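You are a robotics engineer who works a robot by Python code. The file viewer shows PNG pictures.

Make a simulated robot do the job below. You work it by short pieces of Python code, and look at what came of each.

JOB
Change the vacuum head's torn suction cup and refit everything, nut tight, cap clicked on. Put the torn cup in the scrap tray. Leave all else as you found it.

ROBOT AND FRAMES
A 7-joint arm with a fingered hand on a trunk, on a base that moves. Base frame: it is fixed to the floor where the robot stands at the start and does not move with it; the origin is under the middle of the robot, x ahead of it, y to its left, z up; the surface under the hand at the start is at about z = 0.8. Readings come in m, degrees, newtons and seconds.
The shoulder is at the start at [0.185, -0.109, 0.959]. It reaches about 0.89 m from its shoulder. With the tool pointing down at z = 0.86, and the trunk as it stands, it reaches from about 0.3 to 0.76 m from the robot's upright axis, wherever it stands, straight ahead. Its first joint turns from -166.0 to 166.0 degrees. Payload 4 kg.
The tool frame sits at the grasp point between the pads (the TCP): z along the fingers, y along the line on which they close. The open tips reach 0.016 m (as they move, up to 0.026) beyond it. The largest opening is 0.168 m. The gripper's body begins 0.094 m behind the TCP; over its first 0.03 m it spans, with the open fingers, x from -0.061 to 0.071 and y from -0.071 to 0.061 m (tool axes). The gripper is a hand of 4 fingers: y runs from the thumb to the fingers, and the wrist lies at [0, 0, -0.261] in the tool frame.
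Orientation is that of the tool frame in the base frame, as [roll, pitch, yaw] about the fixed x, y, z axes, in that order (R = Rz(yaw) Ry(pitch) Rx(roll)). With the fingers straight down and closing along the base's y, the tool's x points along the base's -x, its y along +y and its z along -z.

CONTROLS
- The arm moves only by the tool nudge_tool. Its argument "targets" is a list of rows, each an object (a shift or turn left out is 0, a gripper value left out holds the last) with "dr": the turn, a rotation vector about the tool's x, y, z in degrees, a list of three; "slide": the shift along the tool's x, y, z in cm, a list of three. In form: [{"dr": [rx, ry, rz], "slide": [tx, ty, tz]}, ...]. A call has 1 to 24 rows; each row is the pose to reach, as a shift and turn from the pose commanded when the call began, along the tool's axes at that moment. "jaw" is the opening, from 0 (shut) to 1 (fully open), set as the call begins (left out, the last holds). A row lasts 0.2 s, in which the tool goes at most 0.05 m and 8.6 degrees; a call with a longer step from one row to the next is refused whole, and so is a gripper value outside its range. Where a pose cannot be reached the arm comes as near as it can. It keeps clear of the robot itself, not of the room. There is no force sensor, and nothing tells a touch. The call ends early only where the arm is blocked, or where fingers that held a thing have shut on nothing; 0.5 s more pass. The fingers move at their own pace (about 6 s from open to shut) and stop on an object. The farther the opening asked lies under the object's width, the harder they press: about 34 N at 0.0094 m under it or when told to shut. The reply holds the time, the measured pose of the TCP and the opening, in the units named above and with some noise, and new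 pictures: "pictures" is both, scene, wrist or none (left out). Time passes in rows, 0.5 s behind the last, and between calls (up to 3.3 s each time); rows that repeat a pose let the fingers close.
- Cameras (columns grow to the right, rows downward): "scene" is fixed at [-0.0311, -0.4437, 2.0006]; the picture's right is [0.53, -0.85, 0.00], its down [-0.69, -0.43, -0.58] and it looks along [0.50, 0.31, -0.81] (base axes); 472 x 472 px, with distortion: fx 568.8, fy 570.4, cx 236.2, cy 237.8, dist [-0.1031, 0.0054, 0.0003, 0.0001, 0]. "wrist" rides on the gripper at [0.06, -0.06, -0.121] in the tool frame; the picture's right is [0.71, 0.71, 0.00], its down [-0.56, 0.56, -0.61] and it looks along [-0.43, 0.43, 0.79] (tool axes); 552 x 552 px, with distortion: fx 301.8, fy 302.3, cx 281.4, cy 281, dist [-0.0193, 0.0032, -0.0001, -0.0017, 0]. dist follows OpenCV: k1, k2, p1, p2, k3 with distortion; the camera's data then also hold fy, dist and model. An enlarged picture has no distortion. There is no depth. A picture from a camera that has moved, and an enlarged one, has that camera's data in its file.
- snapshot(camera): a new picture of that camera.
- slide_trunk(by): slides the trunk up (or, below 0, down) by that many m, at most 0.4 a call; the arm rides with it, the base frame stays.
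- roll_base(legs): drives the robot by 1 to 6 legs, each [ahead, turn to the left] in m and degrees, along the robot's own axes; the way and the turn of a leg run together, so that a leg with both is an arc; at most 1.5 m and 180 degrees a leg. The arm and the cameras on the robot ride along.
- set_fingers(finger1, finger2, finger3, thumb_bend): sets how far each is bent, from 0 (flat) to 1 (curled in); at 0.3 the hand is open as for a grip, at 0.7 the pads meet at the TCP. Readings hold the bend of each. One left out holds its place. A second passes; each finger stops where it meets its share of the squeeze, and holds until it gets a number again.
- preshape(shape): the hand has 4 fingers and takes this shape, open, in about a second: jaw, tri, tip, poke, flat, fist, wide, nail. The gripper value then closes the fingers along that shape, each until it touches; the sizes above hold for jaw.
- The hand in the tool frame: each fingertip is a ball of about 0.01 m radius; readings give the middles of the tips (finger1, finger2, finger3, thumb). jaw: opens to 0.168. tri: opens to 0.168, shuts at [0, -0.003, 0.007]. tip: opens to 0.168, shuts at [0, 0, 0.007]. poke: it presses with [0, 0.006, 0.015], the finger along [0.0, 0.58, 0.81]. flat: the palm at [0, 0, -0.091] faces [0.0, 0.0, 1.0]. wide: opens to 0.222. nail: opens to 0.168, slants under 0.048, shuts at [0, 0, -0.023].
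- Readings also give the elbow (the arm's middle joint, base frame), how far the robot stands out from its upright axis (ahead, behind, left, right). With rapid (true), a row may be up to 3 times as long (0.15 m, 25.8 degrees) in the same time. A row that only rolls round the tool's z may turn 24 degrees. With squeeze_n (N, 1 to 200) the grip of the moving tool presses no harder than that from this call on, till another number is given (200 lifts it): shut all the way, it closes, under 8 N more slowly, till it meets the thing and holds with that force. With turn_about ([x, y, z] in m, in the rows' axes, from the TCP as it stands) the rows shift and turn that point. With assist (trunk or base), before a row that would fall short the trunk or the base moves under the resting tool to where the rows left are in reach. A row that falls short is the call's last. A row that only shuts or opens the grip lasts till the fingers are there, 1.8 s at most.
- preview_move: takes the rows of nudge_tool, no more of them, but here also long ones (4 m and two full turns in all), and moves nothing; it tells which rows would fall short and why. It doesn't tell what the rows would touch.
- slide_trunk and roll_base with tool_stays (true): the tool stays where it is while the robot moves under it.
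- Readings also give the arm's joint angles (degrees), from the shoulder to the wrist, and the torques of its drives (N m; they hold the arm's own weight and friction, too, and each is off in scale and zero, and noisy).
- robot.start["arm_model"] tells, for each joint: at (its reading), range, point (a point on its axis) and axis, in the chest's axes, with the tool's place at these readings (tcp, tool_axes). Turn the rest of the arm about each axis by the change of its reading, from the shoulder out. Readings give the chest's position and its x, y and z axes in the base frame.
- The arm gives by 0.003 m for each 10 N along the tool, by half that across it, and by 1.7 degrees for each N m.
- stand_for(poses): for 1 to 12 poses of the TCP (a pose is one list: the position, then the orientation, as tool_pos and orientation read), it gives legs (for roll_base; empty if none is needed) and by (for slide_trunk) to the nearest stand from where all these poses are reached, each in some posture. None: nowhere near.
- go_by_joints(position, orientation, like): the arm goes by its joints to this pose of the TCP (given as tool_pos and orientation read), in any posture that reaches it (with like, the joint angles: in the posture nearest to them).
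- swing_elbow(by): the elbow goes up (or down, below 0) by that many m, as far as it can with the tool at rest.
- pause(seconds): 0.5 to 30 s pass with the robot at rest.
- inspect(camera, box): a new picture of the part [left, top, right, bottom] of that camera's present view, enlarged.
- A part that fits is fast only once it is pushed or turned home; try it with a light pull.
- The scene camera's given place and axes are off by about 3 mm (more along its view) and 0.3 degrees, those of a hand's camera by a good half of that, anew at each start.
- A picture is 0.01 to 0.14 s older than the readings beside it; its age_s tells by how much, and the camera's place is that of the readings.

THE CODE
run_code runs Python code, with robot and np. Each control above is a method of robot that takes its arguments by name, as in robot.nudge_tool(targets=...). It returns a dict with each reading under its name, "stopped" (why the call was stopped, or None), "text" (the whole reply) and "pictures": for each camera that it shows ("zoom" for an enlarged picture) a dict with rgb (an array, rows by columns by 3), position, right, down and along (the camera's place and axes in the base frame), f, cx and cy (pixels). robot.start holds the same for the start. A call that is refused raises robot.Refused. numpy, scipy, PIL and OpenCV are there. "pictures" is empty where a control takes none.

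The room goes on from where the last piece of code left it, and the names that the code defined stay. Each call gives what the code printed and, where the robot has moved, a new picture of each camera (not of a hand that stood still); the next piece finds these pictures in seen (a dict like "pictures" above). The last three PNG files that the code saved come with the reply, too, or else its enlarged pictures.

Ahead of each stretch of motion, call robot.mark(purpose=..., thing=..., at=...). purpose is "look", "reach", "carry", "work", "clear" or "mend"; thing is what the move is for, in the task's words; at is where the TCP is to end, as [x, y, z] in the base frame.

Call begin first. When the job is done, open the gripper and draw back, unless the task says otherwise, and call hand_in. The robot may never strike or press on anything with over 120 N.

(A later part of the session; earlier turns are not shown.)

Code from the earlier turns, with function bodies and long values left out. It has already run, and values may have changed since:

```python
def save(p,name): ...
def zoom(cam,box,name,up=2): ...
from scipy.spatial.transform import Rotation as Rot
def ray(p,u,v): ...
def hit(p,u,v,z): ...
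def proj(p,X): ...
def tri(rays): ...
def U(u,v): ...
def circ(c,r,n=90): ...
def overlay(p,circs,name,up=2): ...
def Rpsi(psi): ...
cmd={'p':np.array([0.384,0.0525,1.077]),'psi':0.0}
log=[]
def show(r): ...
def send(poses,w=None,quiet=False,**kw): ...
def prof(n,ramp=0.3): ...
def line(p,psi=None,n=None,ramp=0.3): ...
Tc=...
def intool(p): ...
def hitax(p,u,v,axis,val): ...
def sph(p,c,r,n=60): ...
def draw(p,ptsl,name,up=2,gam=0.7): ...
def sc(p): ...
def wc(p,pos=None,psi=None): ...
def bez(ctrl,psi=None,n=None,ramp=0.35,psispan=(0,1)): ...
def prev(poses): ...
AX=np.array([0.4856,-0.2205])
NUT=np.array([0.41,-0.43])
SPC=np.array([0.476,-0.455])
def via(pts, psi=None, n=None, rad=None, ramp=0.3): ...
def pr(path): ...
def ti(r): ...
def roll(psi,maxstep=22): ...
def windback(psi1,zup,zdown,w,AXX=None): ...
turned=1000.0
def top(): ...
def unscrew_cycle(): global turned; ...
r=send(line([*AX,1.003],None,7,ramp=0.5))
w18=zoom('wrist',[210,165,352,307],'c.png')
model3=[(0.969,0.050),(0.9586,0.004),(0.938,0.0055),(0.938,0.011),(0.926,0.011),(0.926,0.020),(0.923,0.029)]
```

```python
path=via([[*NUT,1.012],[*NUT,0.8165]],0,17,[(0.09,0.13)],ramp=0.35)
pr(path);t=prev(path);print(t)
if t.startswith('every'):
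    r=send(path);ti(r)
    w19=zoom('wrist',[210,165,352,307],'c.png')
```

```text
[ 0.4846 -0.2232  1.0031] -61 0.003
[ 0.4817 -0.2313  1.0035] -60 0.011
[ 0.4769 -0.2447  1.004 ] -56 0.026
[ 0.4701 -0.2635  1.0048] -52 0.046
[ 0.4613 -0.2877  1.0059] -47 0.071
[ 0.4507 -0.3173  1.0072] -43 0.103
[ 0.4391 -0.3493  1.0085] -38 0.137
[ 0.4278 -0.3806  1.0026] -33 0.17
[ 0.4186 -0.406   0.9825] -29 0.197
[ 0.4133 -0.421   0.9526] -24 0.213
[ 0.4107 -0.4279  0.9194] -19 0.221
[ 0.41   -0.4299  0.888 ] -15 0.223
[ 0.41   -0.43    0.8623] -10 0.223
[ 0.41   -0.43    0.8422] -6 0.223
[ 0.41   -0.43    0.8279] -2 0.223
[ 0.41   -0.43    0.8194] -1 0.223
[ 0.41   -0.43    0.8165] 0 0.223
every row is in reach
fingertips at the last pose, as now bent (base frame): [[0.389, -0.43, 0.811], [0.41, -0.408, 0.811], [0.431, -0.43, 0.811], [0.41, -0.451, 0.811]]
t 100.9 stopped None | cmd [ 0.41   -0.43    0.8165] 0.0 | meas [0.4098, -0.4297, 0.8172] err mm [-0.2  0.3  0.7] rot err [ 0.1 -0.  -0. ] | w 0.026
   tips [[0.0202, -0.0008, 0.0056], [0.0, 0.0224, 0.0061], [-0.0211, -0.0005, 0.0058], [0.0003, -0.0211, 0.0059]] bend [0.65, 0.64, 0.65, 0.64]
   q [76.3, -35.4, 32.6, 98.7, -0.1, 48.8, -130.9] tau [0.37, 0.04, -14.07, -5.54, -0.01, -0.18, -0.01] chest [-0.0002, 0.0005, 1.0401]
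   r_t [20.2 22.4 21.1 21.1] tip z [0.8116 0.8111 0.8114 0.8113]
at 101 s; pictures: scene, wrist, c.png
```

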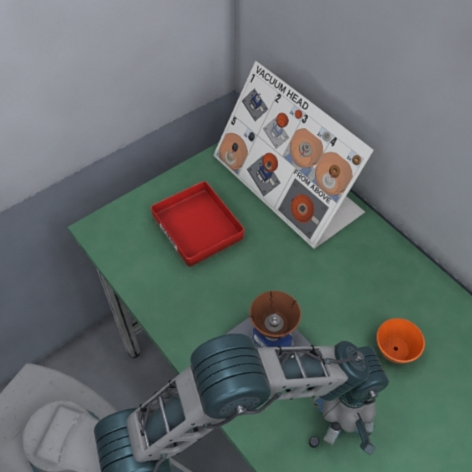

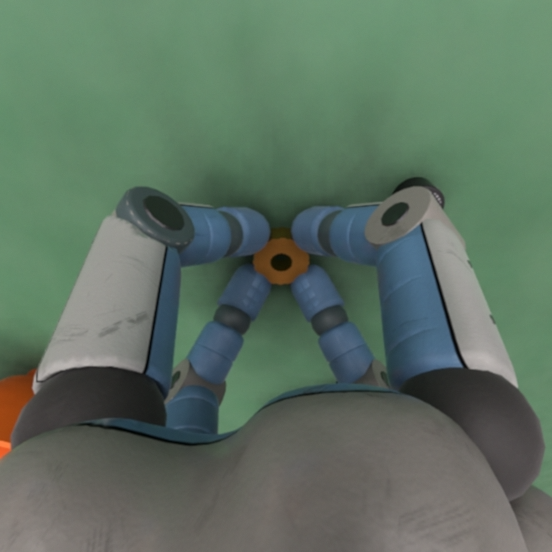

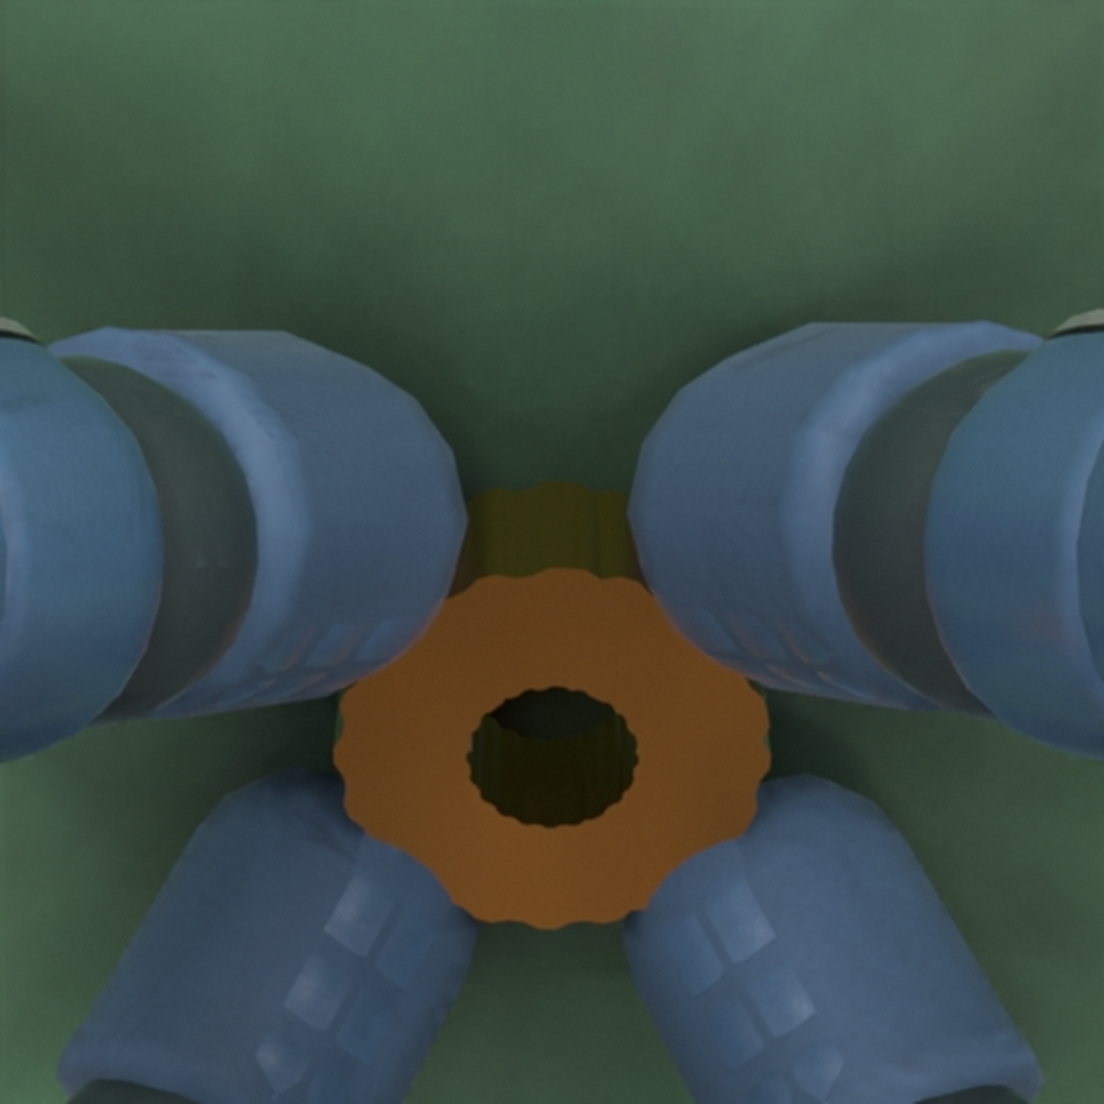

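```python
robot.mark(purpose='clear',thing='nut',at=[*NUT,0.85])
r=send(line([*NUT,0.8168],None,1),w=0.046);ti(r)
w19=zoom('wrist',[210,165,352,307],'c.png');P19=(np.array(r['tool_pos']),0)
def slant(rt): return np.radians(np.interp(rt,[0,0.02,0.027,0.046,0.07,0.094],[36.5,35,33.5,27,12,-12]))
DIRS=np.array([[1,0,0],[0,1,0],[-1,0,0],[0,-1,0.]])
def finger_pts(i,rt):
    a=slant(rt);s=np.linspace(0,0.06,61)[:,None]
    return DIRS[i]*(rt+s*np.sin(a))+np.array([0,0,1.])*(0.007-s*np.cos(a))
def Rtilt(th): # top of the hand leans to the camera's side
    return Rot.from_rotvec(np.radians(th)*np.array([-1,-1,0])/2**.5).as_matrix()
print(Rtilt(10)@np.array([0,0,-1.]))
def pinch_pose(xy,z,psi,th,c):
    R=Rpsi(psi)@Rtilt(th); return np.r_[xy,z]-R@np.array([-c,c,0.007]),R
def rimclear(p,R,rts,ax=AX,zr=0.969):
    out=[]
    for i,rt in enumerate(rts):
        X=p+finger_pts(i,rt)@R.T;rr=np.linalg.norm(X[:,:2]-ax,axis=1)
        prof_=np.array([(np.interp(h,[0,0.015,0.03,0.046],[0.0515,0.047,0.04,0.031]),zr-h) for h in np.linspace(0,0.046,47)])
        d=np.hypot(rr[:,None]-prof_[:,0],X[:,2:3]-prof_[:,1]).min()-0.0012
        out.append((round((d-0.0134)*1e3,1),round(X[0,2],4)))
    return out
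print(rimclear(np.r_[AX,0.960],Rpsi(0),[0.025]*4))
for th in (0,8,12,16,20,24):
    p,R=pinch_pose(AX,0.936,0,th,0.0132)
    print(th,np.array(rimclear(p,R,[0.075,0.032,0.032,0.075])).tolist(),np.array(rimclear(p,R,[0.094,0.025,0.025,0.094])).tolist())
```

```text
t 102.3 stopped None | cmd [ 0.41   -0.43    0.8168] 0.0 | meas [0.4099, -0.4298, 0.8167] err mm [-0.1  0.2 -0.1] rot err [ 0. -0. -0.] | w 0.0492
   tips [[0.0329, -0.0006, 0.0062], [-0.0005, 0.0339, 0.0059], [-0.0355, -0.0004, 0.0065], [0.0, -0.0299, 0.0061]] bend [0.59, 0.59, 0.58, 0.59]
   q [76.3, -35.4, 32.7, 98.7, 0.0, 48.6, -130.9] tau [0.14, 0.24, -13.45, -5.37, 0.0, -0.09, 0.01] chest [-0.0001, 0.0005, 1.04]
   r_t [32.9 33.9 35.5 29.9] tip z [0.8105 0.8108 0.8102 0.8106]
[ 0.1228 -0.1228 -0.9848]
[(np.float64(-1.5), np.float64(0.953)), (np.float64(-1.5), np.float64(0.953)), (np.float64(-1.5), np.float64(0.953)), (np.float64(-1.5), np.float64(0.953))]
0 [[26.8, 0.936], [-5.9, 0.936], [-5.9, 0.936], [26.8, 0.936]] [[33.9, 0.936], [-1.9, 0.936], [-1.9, 0.936], [33.9, 0.936]]
8 [[31.5, 0.926], [-2.9, 0.9366], [-2.9, 0.9366], [31.5, 0.926]] [[36.7, 0.9242], [1.0, 0.9359], [1.0, 0.9359], [36.7, 0.9242]]
12 [[34.0, 0.9211], [-1.7, 0.9368], [-1.7, 0.9368], [34.0, 0.9211]] [[38.4, 0.9183], [2.0, 0.9358], [2.0, 0.9358], [38.4, 0.9183]]
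16 [[35.8, 0.9162], [-0.8, 0.9371], [-0.8, 0.9371], [35.8, 0.9162]] [[40.3, 0.9125], [2.7, 0.9357], [2.7, 0.9357], [40.3, 0.9125]]
20 [[37.8, 0.9115], [-0.5, 0.9374], [-0.5, 0.9374], [37.8, 0.9115]] [[42.4, 0.9069], [3.1, 0.9357], [3.1, 0.9357], [42.4, 0.9069]]
24 [[39.4, 0.9068], [-0.4, 0.9376], [-0.4, 0.9376], [39.4, 0.9068]] [[44.7, 0.9014], [3.2, 0.9356], [3.2, 0.9356], [44.7, 0.9014]]
at 102 s; pictures: scene, wrist, c.png
```

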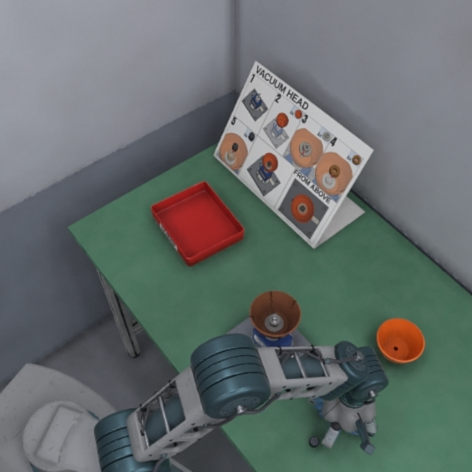

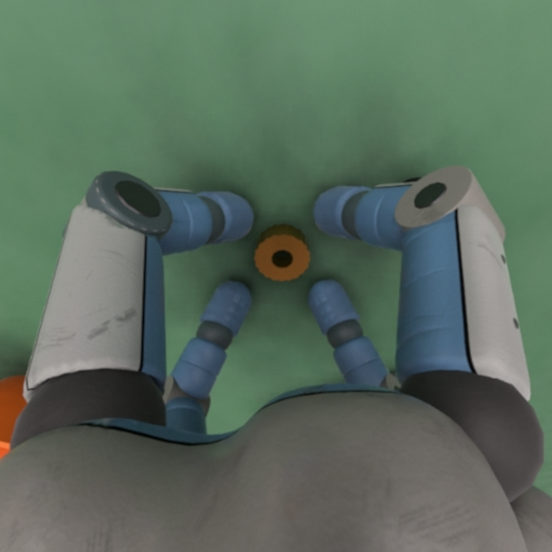

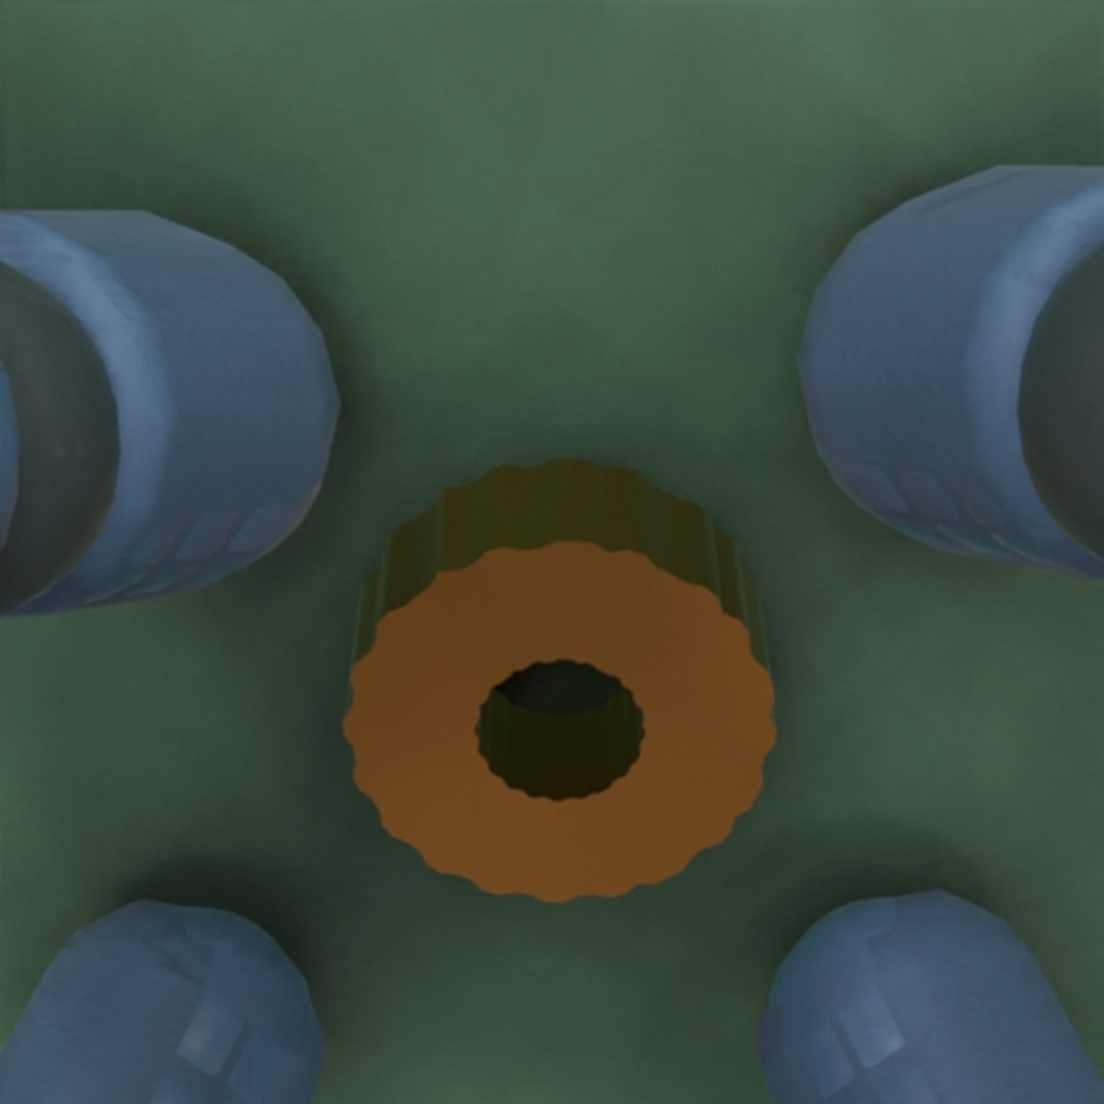

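```python
print('nut at',hit(wc(w19,*P19),*U(560,730),0.811))
NUTat=hit(wc(w19,*P19),*U(560,730),0.811)[:2]
cmd['th']=0.0
def Rc(): return Rpsi(cmd['psi'])@Rtilt(cmd['th'])
def show(r):
    R=Rot.from_euler('xyz',r['orientation'],degrees=True).as_matrix()
    e=Rot.from_matrix(R@Rc().T).as_rotvec(degrees=True)
    print('t',r['clock'],'stopped',r['stopped'],'| cmd',cmd['p'],round(cmd['psi'],1),round(cmd['th'],1),'| meas',r['tool_pos'],'err mm',np.round((np.array(r['tool_pos'])-cmd['p'])*1e3,1),'rot err',np.round(e,2),'| w',r['width'])
    print('   tips',np.array(r['fingertips']).tolist(),'bend',r['bend'])
    print('   q',r['joint angles'],'tau',r['joint torques'],'chest',r['chest position'])
def mkrows(poses):
    R=Rc();rows=[]
    for ps in poses:
        th=ps[2] if len(ps)>2 else cmd['th']
        if th==0 and cmd['th']==0: dr=[0,0,float(ps[1]-cmd['psi'])]
        else: dr=Rot.from_matrix(R.T@Rpsi(ps[1])@Rtilt(th)).as_rotvec(degrees=True).tolist()
        rows.append({'slide':(R.T@(np.array(ps[0])-cmd['p'])*100).tolist(),'dr':dr})
    return rows
def prev(poses): return robot.preview_move(targets=mkrows(poses))['text']
def send(poses,w=None,quiet=False,**kw):
    rows=mkrows(poses)
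    if w is not None: kw['jaw']=float(np.clip(w/0.168,0,1))
    r=robot.nudge_tool(targets=rows,**kw)
    cmd['p']=np.array(poses[-1][0],float);cmd['psi']=float(poses[-1][1])
    if len(poses[-1])>2: cmd['th']=float(poses[-1][2])
    log.append((cmd['p'].copy(),cmd['psi'],r))
    if not quiet or r['stopped']: show(r)
    if r['stopped']: print(r['text'])
    return r
def withtilt(path,th,a=0.0,b=1.0):
    n=len(path);f=np.clip((np.arange(1,n+1)/n-a)/(b-a),0,1);f=f*f*(3-2*f)
    return [(p,ps,cmd['th']+(th-cmd['th'])*g) for (p,ps),g in zip(path,f)]
def wc(p,pos=None,psi=None,th=None):
    if th is None: th=cmd['th'] if psi is None else 0
    pos=cmd['p'] if pos is None else np.array(pos); psi=cmd['psi'] if psi is None else psi
    R=Rpsi(psi)@Rtilt(th); q=dict(p); q['position']=pos+R@Tc['position']
    for k in ('right','down','along'): q[k]=R@Tc[k]
    return q
def tipsw(r):
    X=np.array(r['tool_pos'])+np.array(r['fingertips'])@Rc().T
    print('   tips rel axis mm',np.round((X[:,:2]-AX)*1e3,1).tolist(),'dist',np.round(np.linalg.norm(X[:,:2]-AX,axis=1)*1e3,1),'z',np.round(X[:,2],4))
def bend_of(rt): return 0.3+0.4*(0.094-rt)/0.084
ph,_=pinch_pose(AX,1.004,0,16,0.0132);pg,_=pinch_pose(AX,0.936,0,16,0.0132)
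path=withtilt(via([[*NUT,1.03],ph],0,16,[(0.14,0.09)],ramp=0.35),16,0.3,1.0)
for p,ps,th in path: print(p,round(th),round(np.linalg.norm(p[:2]-AX),3),np.array(rimclear(p,Rpsi(ps)@Rtilt(th),[0.0305]*4))[:,0])
t=prev(path);print(t)
if t.startswith('every'):
    robot.mark(purpose='reach',thing='spacer',at=pg.tolist())
    r=send(path,w=0.041);tipsw(r)
    r=robot.set_fingers(finger1=bend_of(0.064),thumb_bend=bend_of(0.064));show(r);tipsw(r)
    w20=zoom('wrist',[190,145,372,327],'c.png')
    draw(wc(w20),[circ((*AX,h),rr,50) for h,rr in model3],'c.png')
    s20=zoom('scene',[226,263,325,362],'b.png')
```

```text
nut at [ 0.4089 -0.4296  0.811 ]
[ 0.41 -0.43  0.82] 0 0.223 [208.5 131.5 171.2 231.6]
[ 0.41   -0.43    0.8295] 0 0.223 [204.8 126.8 167.2 227. ]
[ 0.41   -0.43    0.8455] 0 0.223 [199.3 120.  160.7 219.7]
[ 0.41   -0.43    0.8678] 0 0.223 [192.3 111.1 153.6 210.3]
[ 0.41   -0.4299  0.8965] 0 0.223 [183.7 102.7 146.4 199.9]
[ 0.4107 -0.4277  0.9314] 1 0.22 [171.8  97.4 141.9 188.1]
[ 0.413  -0.4206  0.9663] 2 0.213 [159.2  98.8 136.9 175.8]
[ 0.4179 -0.4048  0.9976] 3 0.196 [143.7  99.4 123.6 160. ]
[ 0.4267 -0.3769  1.0171] 5 0.167 [119.3  82.5 100.8 134.5]
[ 0.4373 -0.3432  1.0192] 7 0.132 [ 87.1  54.7  70.7 100.9]
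[ 0.4478 -0.31    1.015 ] 9 0.097 [54.9 31.5 42.2 66.7]
[ 0.4563 -0.2828  1.0116] 11 0.069 [31.1 26.4 26.7 39.7]
[ 0.463  -0.2617  1.009 ] 13 0.047 [16.7 32.3 24.8 21.1]
[ 0.4677 -0.2466  1.0071] 15 0.032 [11.3 35.2 28.7 11.9]
[ 0.4706 -0.2376  1.006 ] 16 0.023 [10.4 33.2 31.3 10.1]
[ 0.4715 -0.2346  1.0056] 16 0.02 [10.4 31.9 31.9 10.4]
every row is in reach
fingertips at the last pose, as now bent (base frame): [[0.44, -0.233, 0.994], [0.472, -0.201, 1.006], [0.506, -0.234, 1.007], [0.473, -0.263, 0.994]]
t 106.0 stopped None | cmd [ 0.4715 -0.2346  1.0056] 0.0 16.0 | meas [0.4718, -0.2358, 1.006] err mm [ 0.3 -1.2  0.4] rot err [-0.15  0.24  0.  ] | w 0.0417
   tips [[0.0293, 0.0003, 0.0054], [-0.0004, 0.0301, 0.0073], [-0.0292, -0.0008, 0.0069], [0.0, -0.0299, 0.0061]] bend [0.61, 0.6, 0.61, 0.6]
   q [64.0, -30.3, 2.5, 104.0, -39.6, 65.3, -86.5] tau [0.36, -0.08, -8.65, -6.23, -0.25, -0.41, -0.03] chest [-0.0007, 0.0, 1.0376]
   tips rel axis mm [[-41.5, -13.4], [-12.6, 15.6], [16.2, -15.3], [-12.0, -43.4]] dist [43.6 20.1 22.3 45.1] z [0.9952 1.0049 1.0049 0.9943]
t 107.3 stopped None | cmd [ 0.4715 -0.2346  1.0056] 0.0 16.0 | meas [0.4718, -0.2359, 1.0058] err mm [ 0.3 -1.3  0.2] rot err [-0.15  0.24  0.  ] | w 0.0579
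   tips [[0.0465, 0.0007, 0.0072], [-0.0004, 0.0301, 0.0073], [-0.0292, -0.0008, 0.0069], [-0.0004, -0.0566, 0.0084]] bend [0.53, 0.6, 0.61, 0.49]
   q [64.1, -30.3, 2.5, 104.0, -39.5, 65.3, -86.6] tau [0.08, 0.15, -8.83, -6.49, -0.33, -0.32, 0.0] chest [-0.0007, 0.0, 1.0376]
   tips rel axis mm [[-58.0, -12.4], [-12.6, 15.5], [16.2, -15.4], [-10.7, -69.3]] dist [59.3 20.  22.4 70.1] z [0.99   1.0047 1.0047 0.9868]
at 107 s; pictures: scene, wrist, c.png, b.png
```

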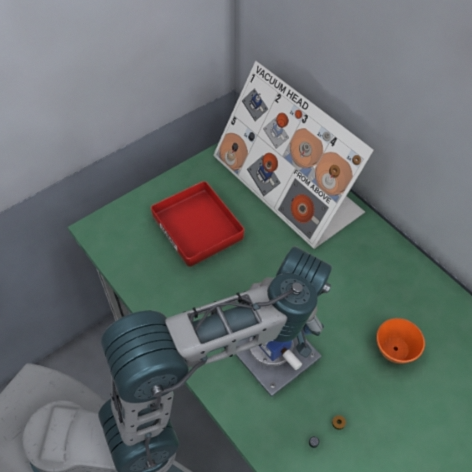

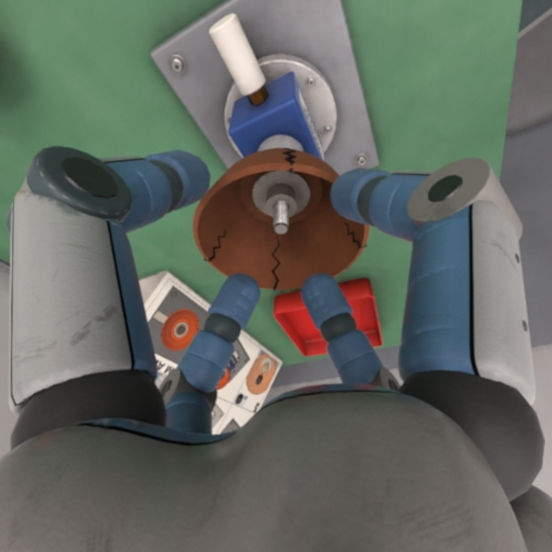

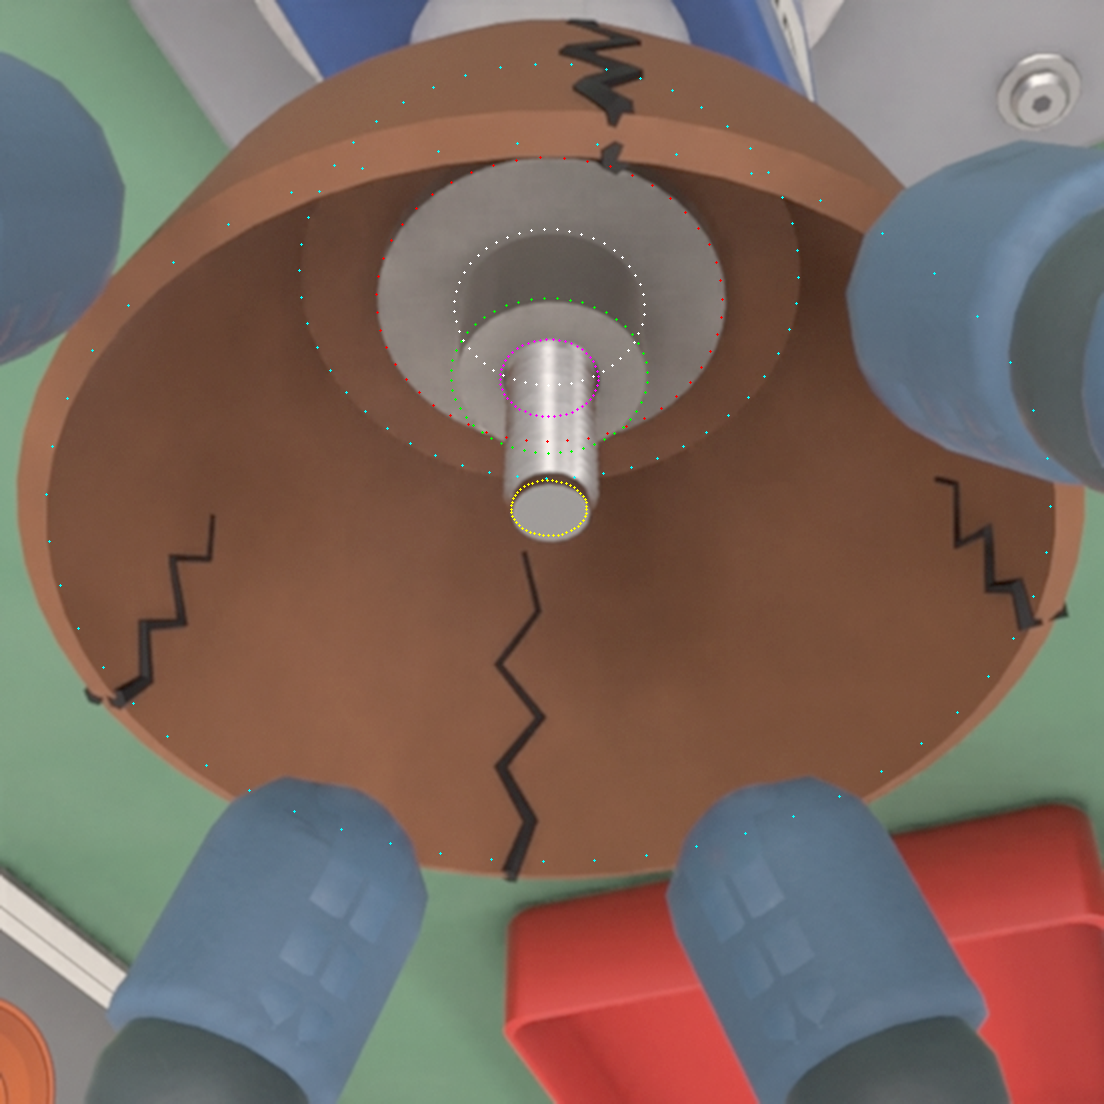

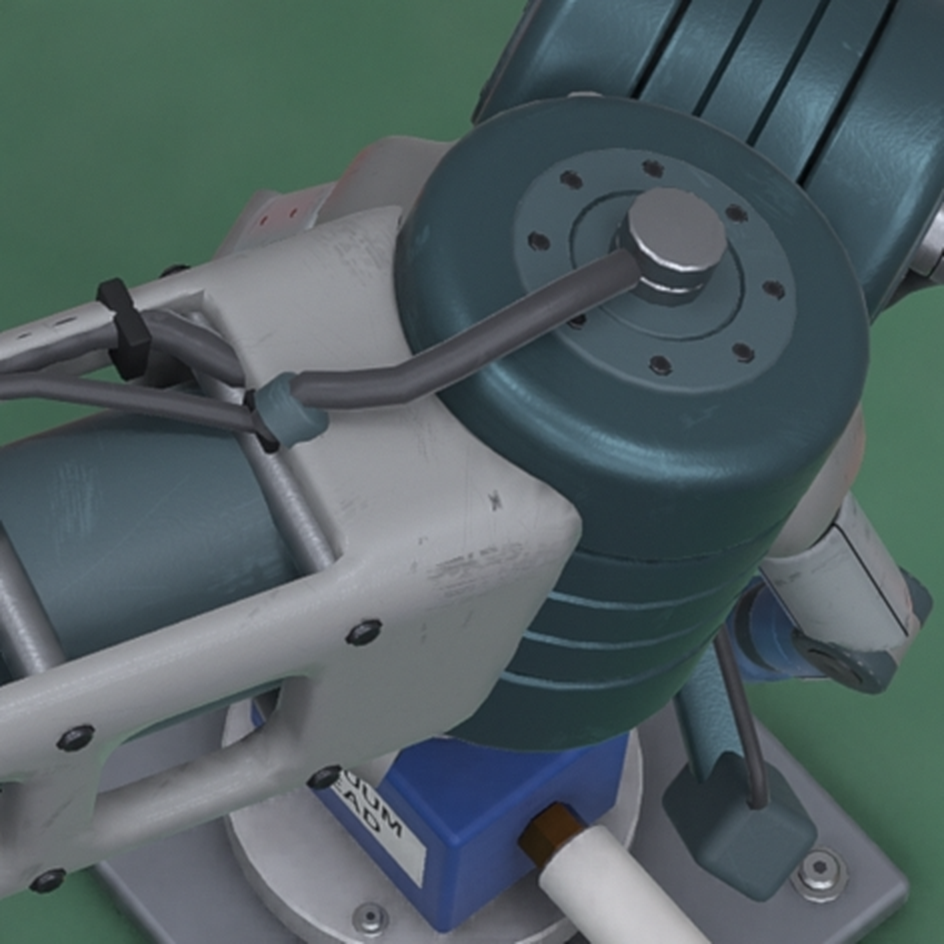

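```python
p=robot.snapshot(camera='wrist')['pictures']['wrist']
q=intool(p)
draw(q,[sph(q,np.array(t),0.01) for t in ([0.064,0,0.007],[0,-0.064,0.007],[0.0465,0,0.007],[0,-0.0566,0.007])],'a.png')
```

```text
at 107 s; pictures: a.png
```

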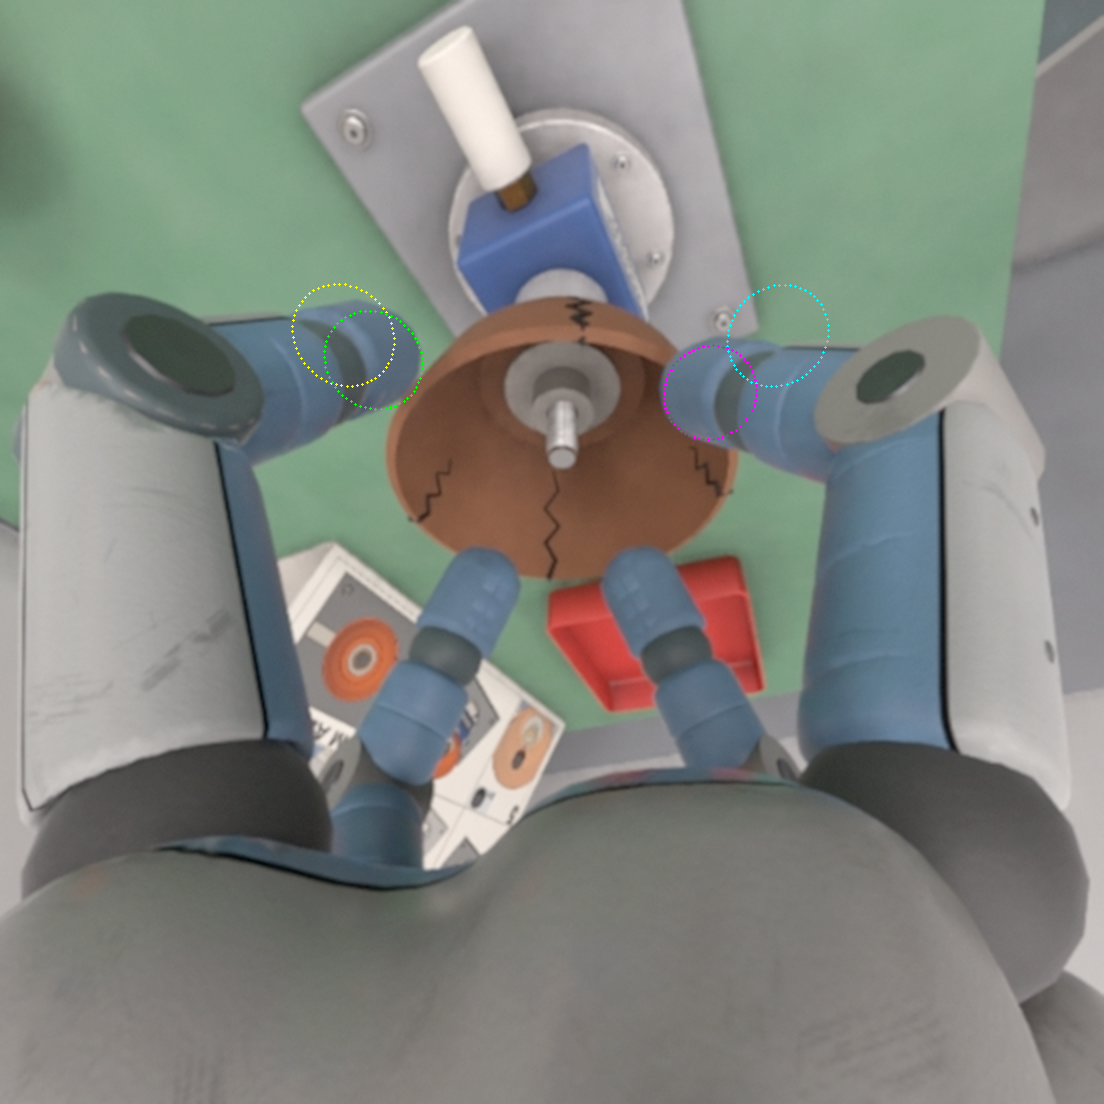

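```python
r=send(line(cmd['p']+[0,0.0004,-0.006],None,3));tipsw(r)
T=np.array(r['fingertips'])
if T[0,0]>0.058 and T[3,1]<-0.058:
    r=send(line(pg+[0,0.0004,0.006],None,8));tipsw(r)
w21=zoom('wrist',[200,185,362,347],'c.png')
draw(wc(w21),[circ((*AX,h),rr,50) for h,rr in model3],'c.png')
```

```text
t 108.5 stopped None | cmd [ 0.4715 -0.2342  0.9996] 0.0 16.0 | meas [0.4712, -0.2338, 0.9994] err mm [-0.3  0.4 -0.2] rot err [-0.15  0.24  0.  ] | w 0.0734
   tips [[0.0606, 0.0001, 0.0076], [-0.0004, 0.0301, 0.0073], [-0.0292, -0.0008, 0.0069], [-0.0006, -0.0635, 0.0075]] bend [0.45, 0.6, 0.61, 0.44]
   q [64.1, -30.8, 2.4, 105.4, -37.7, 64.2, -88.2] tau [0.04, 0.31, -9.23, -6.6, -0.23, -0.29, -0.02] chest [-0.0007, 0.0, 1.0376]
   tips rel axis mm [[-72.3, -10.5], [-13.2, 17.6], [15.6, -13.3], [-11.1, -74.1]] dist [73.1 22.  20.5 74.9] z [0.9803 0.9983 0.9983 0.9799]
t 110.6 stopped None | cmd [ 0.4715 -0.2342  0.9436] 0.0 16.0 | meas [0.4714, -0.2348, 0.9424] err mm [-0.1 -0.6 -1.2] rot err [-0.15  0.24  0.  ] | w 0.0751
   tips [[0.0643, -0.0002, 0.0073], [-0.0004, 0.0301, 0.0073], [-0.0292, -0.0008, 0.0069], [-0.0006, -0.0635, 0.0075]] bend [0.44, 0.6, 0.61, 0.44]
   q [66.9, -36.8, 5.4, 113.2, -26.7, 54.3, -97.3] tau [0.27, 0.3, -9.5, -6.17, -0.44, -0.35, -0.02] chest [-0.0007, -0.0001, 1.0376]
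   tips rel axis mm [[-75.8, -11.8], [-13.0, 16.6], [15.8, -14.3], [-10.9, -75.1]] dist [76.7 21.1 21.3 75.9] z [0.9228 0.9413 0.9413 0.9229]
at 111 s; pictures: scene, wrist, c.png
```

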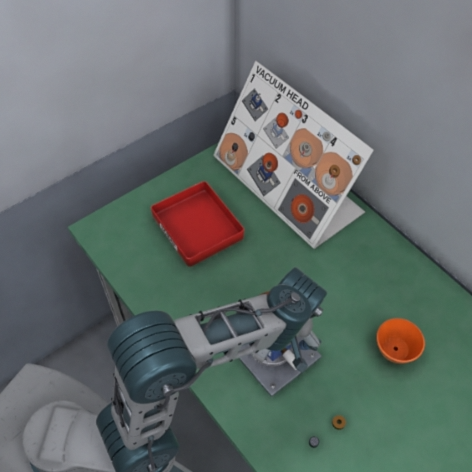

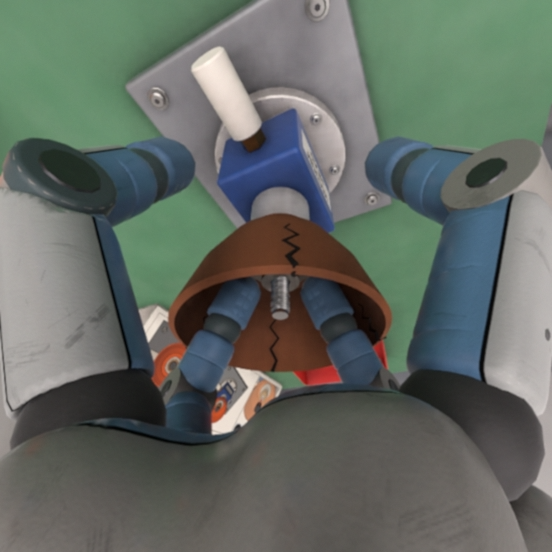

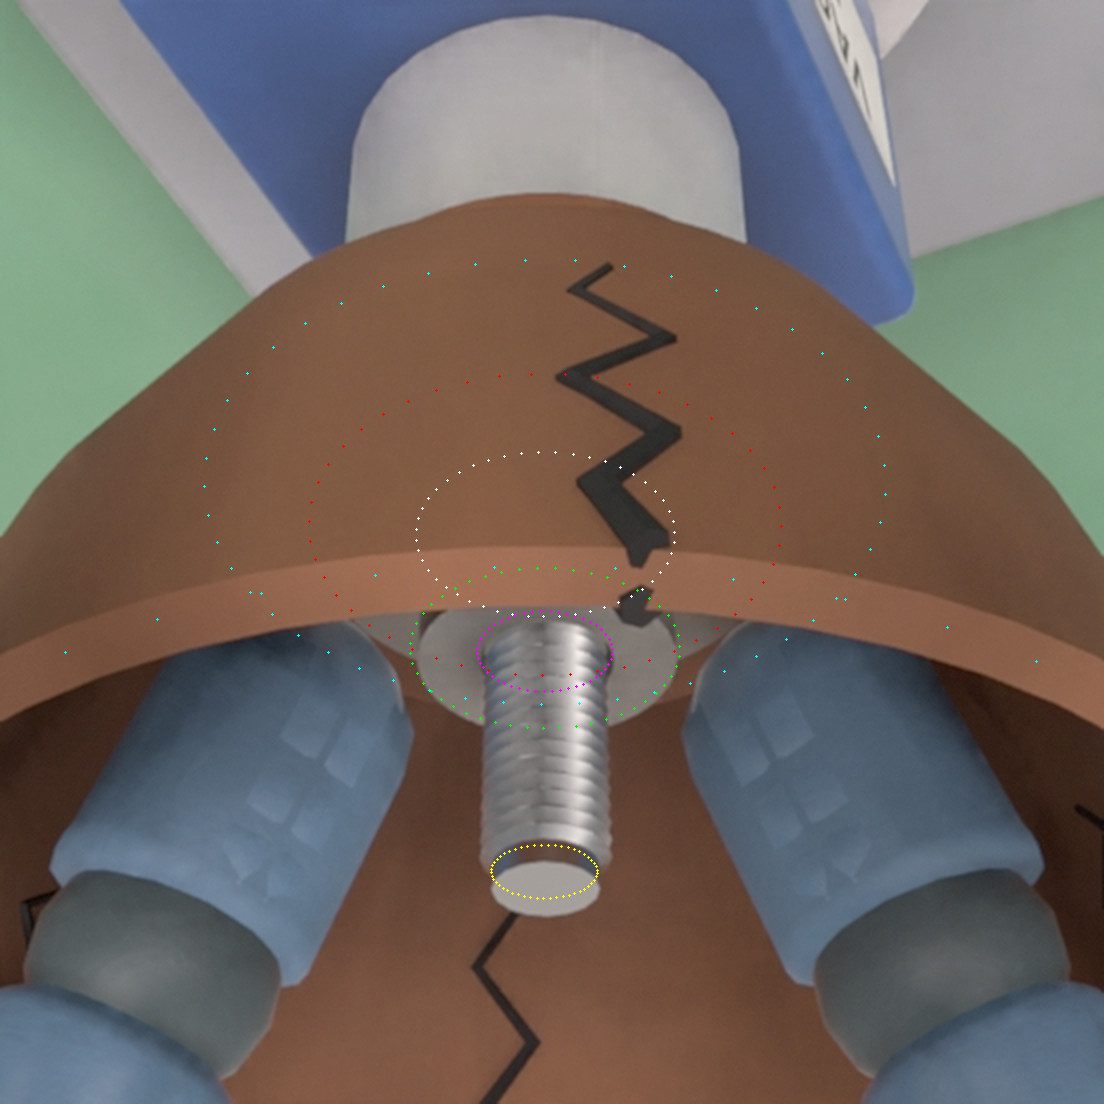

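```python
r=send(line(cmd['p']+[0,0,-0.0062],None,3));tipsw(r)
w21=zoom('wrist',[200,215,362,377],'b.png')
r=robot.set_fingers(finger2=0.64,finger3=0.64);show(r);tipsw(r)
w22=zoom('wrist',[200,215,362,377],'c.png')
```

```text
t 111.5 stopped None | cmd [ 0.4715 -0.2342  0.9374] 0.0 16.0 | meas [0.4718, -0.2353, 0.9372] err mm [ 0.3 -1.1 -0.2] rot err [-0.15  0.24  0.  ] | w 0.0751
   tips [[0.0643, -0.0002, 0.0073], [-0.0004, 0.0301, 0.0073], [-0.0292, -0.0008, 0.0069], [-0.0006, -0.0635, 0.0075]] bend [0.44, 0.6, 0.61, 0.44]
   q [66.8, -37.1, 5.9, 114.0, -25.9, 53.1, -98.1] tau [-0.25, -0.05, -9.2, -6.11, -0.36, -0.33, -0.03] chest [-0.0007, 0.0001, 1.0376]
   tips rel axis mm [[-75.4, -12.3], [-12.6, 16.1], [16.2, -14.8], [-10.5, -75.6]] dist [76.4 20.4 21.9 76.3] z [0.9176 0.9361 0.9361 0.9177]
t 112.8 stopped None | cmd [ 0.4715 -0.2342  0.9374] 0.0 16.0 | meas [0.4711, -0.2349, 0.9384] err mm [-0.4 -0.7  1. ] rot err [-0.06 -0.16  0.02] | w 0.0751
   tips [[0.0643, -0.0002, 0.0073], [0.0002, 0.0254, 0.008], [-0.0254, 0.0002, 0.0084], [-0.0006, -0.0635, 0.0075]] bend [0.44, 0.62, 0.62, 0.44]
   q [66.9, -37.0, 5.7, 113.9, -26.3, 53.1, -97.9] tau [0.97, 0.53, -7.93, -4.93, 0.05, 0.06, 0.0] chest [-0.0009, 0.0002, 1.0377]
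   tips rel axis mm [[-76.1, -11.9], [-13.6, 12.1], [12.0, -13.1], [-11.2, -75.2]] dist [77.1 18.2 17.8 76.1] z [0.9188 0.9356 0.9353 0.9189]
at 113 s; pictures: scene, wrist, b.png, c.png
```

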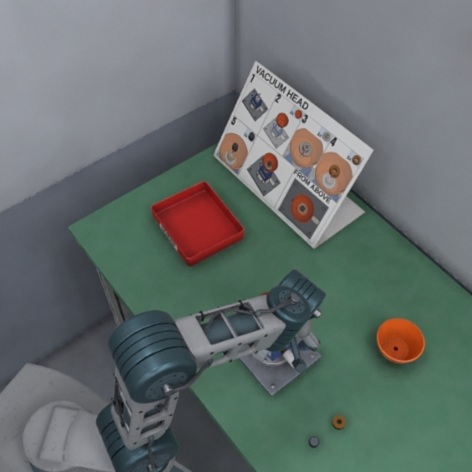

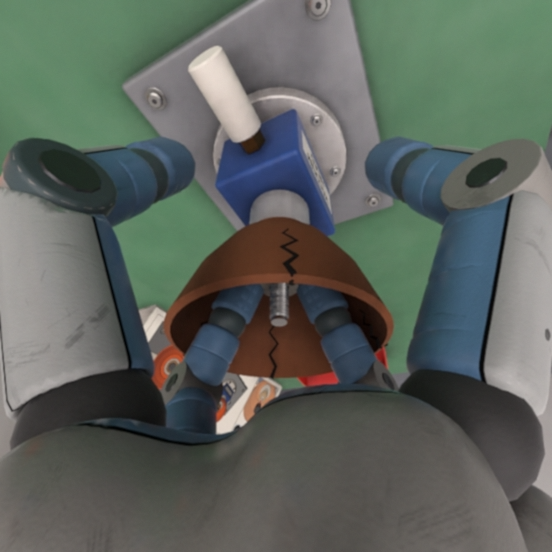

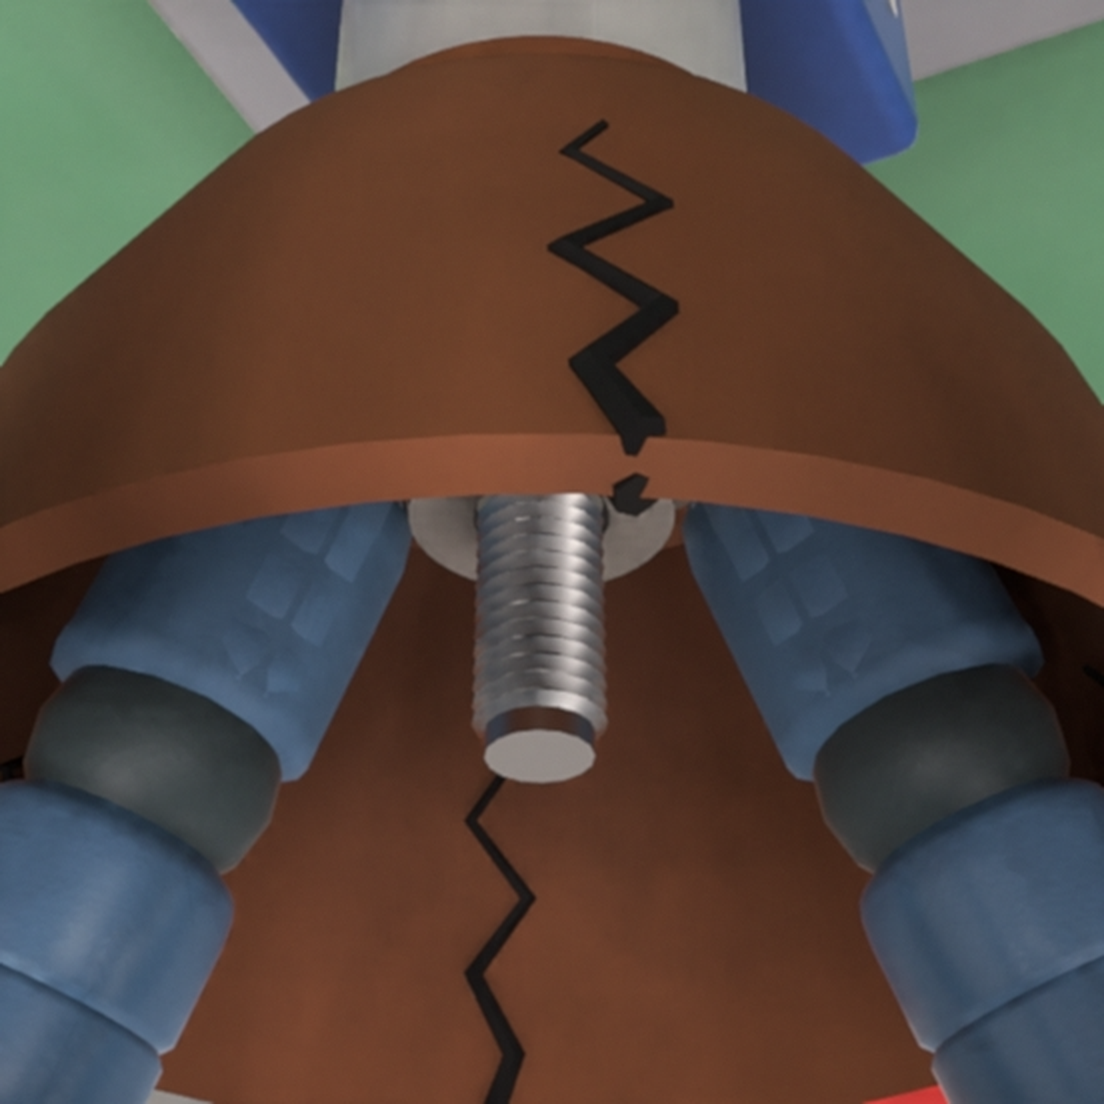

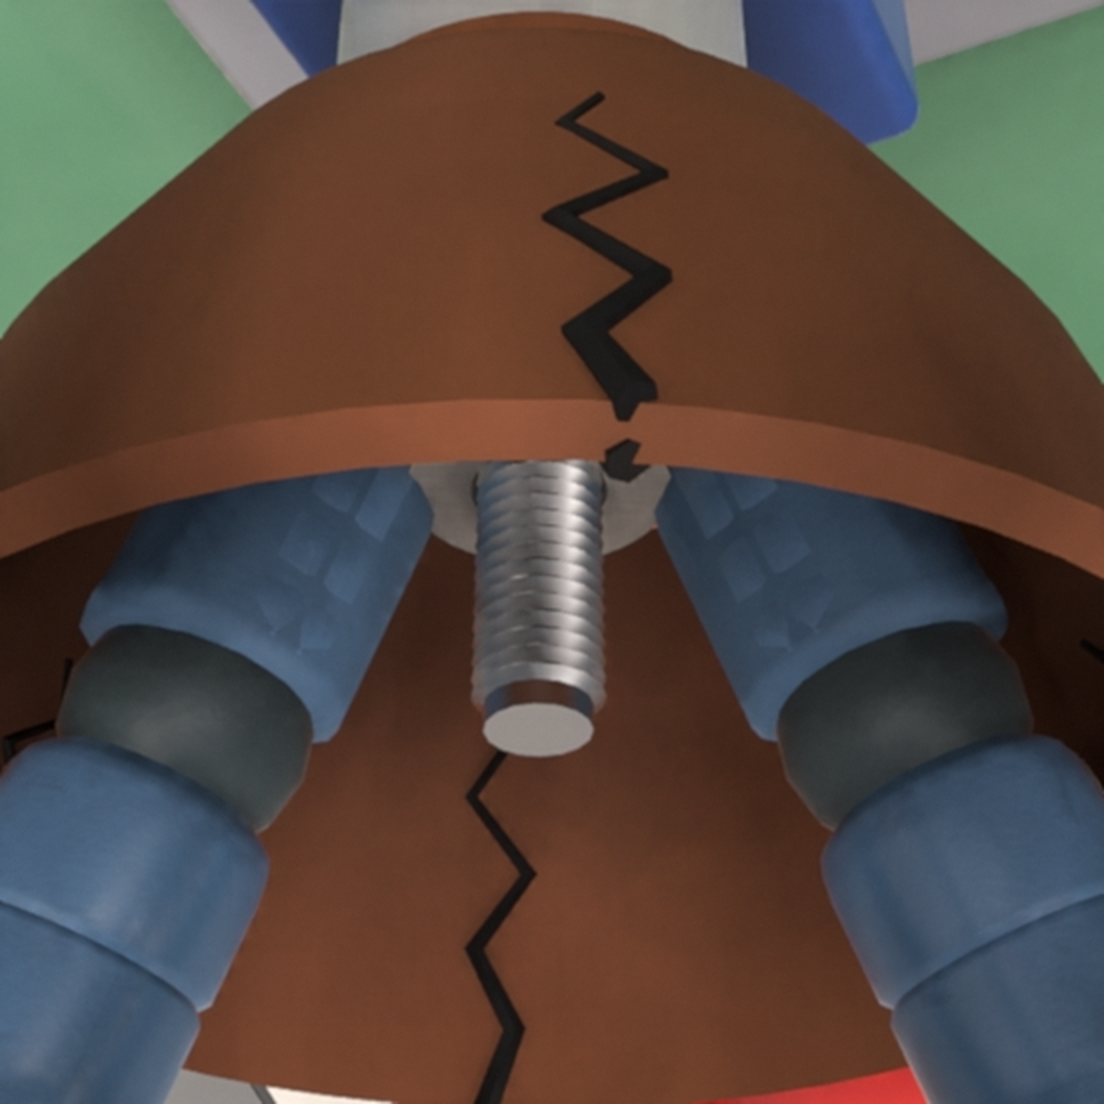

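```python
robot.mark(purpose='carry',thing='spacer',at=[SPC[0]-0.013,SPC[1]-0.013,0.825])
r=send(line(cmd['p']+[0.0006,0.0004,0.012],None,4));tipsw(r)
w22=zoom('wrist',[200,195,362,357],'c.png')
```

```text
t 113.9 stopped None | cmd [ 0.4721 -0.2338  0.9494] 0.0 16.0 | meas [0.4717, -0.2341, 0.9485] err mm [-0.4 -0.3 -0.9] rot err [-0.06 -0.16  0.02] | w 0.0751
   tips [[0.0643, -0.0002, 0.0073], [-0.0002, 0.0248, 0.0074], [-0.0255, -0.0004, 0.0075], [-0.0006, -0.0635, 0.0075]] bend [0.44, 0.63, 0.62, 0.44]
   q [66.7, -36.4, 5.0, 112.5, -27.8, 55.1, -96.5] tau [0.41, 0.81, -9.51, -6.98, -0.23, -0.23, 0.0] chest [-0.0007, 0.0001, 1.0376]
   tips rel axis mm [[-75.5, -11.1], [-12.7, 12.2], [12.6, -13.0], [-10.6, -74.4]] dist [76.3 17.6 18.1 75.2] z [0.9289 0.9463 0.9462 0.929 ]
at 114 s; pictures: scene, wrist, c.png
```

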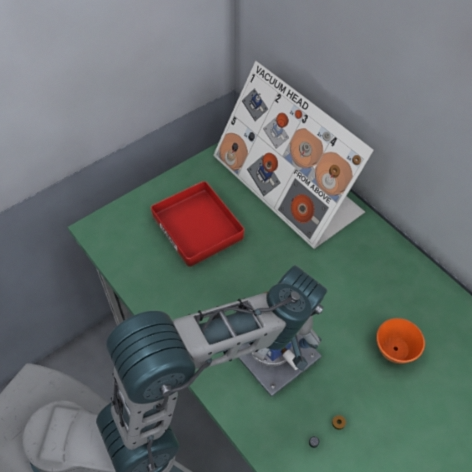

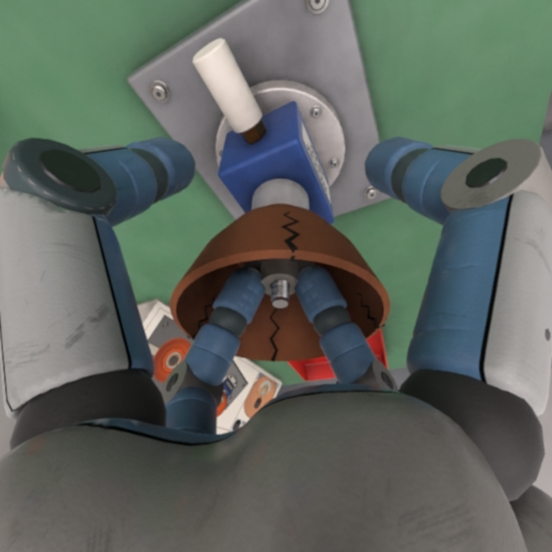

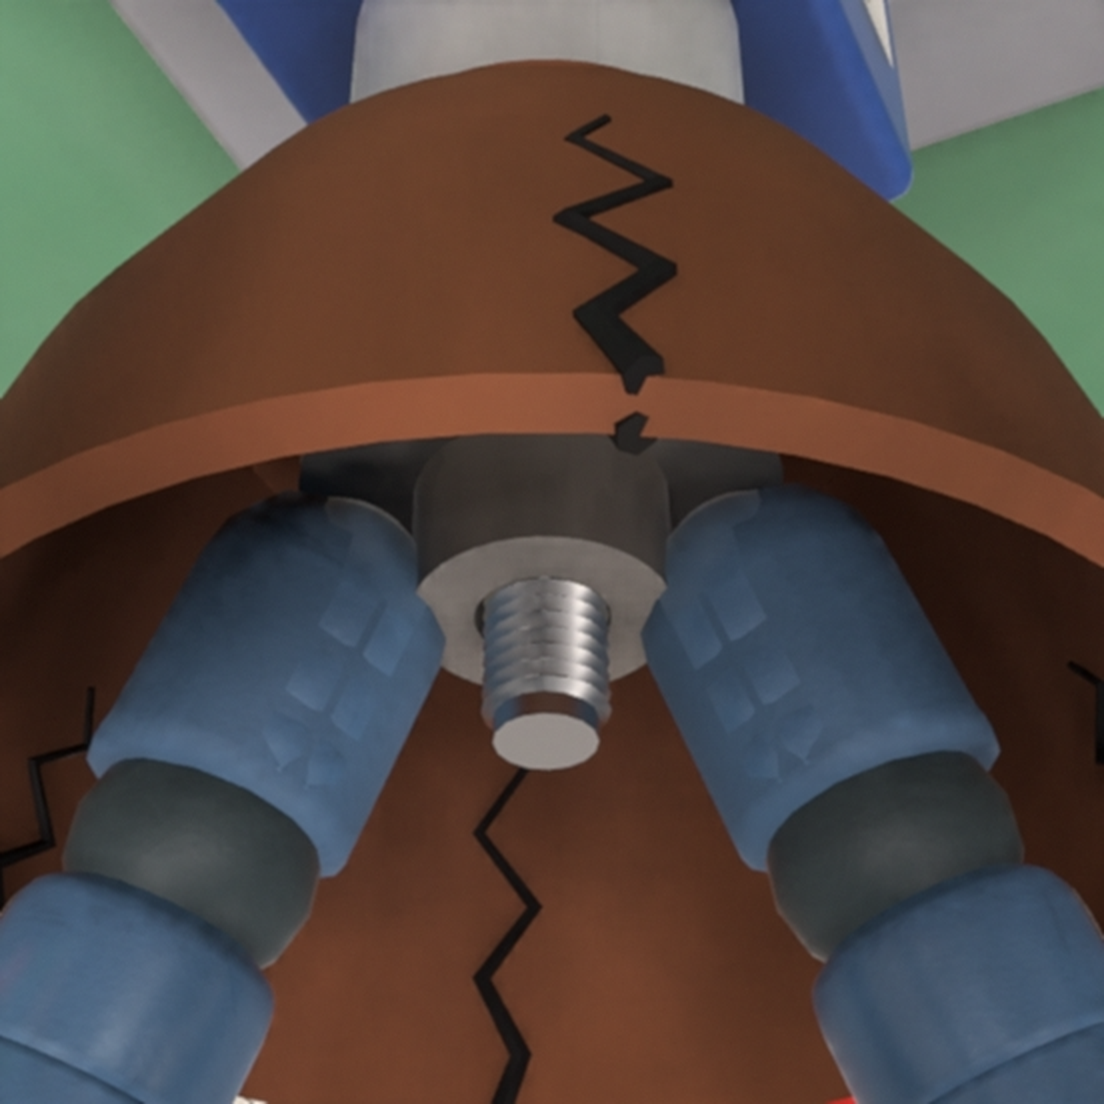

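```python
r=send(line([*cmd['p'][:2],1.012],None,9,ramp=0.5));tipsw(r)
w23=zoom('wrist',[200,185,362,347],'c.png')
```

```text
t 116.0 stopped None | cmd [ 0.4721 -0.2338  1.012 ] 0.0 16.0 | meas [0.4707, -0.2341, 1.0114] err mm [-1.4 -0.3 -0.6] rot err [-0.06 -0.16  0.02] | w 0.0751
   tips [[0.0643, -0.0002, 0.0073], [-0.0002, 0.0248, 0.0074], [-0.0255, -0.0004, 0.0075], [-0.0006, -0.0635, 0.0075]] bend [0.44, 0.63, 0.62, 0.44]
   q [65.4, -31.8, 2.8, 102.4, -41.3, 65.9, -84.5] tau [-0.36, 0.65, -8.74, -6.83, -0.37, -0.25, 0.05] chest [-0.0007, 0.0001, 1.0376]
   tips rel axis mm [[-76.5, -11.1], [-13.7, 12.2], [11.6, -13.0], [-11.6, -74.4]] dist [77.3 18.3 17.4 75.3] z [0.9918 1.0092 1.0091 0.9919]
at 116 s; pictures: scene, wrist, c.png
```

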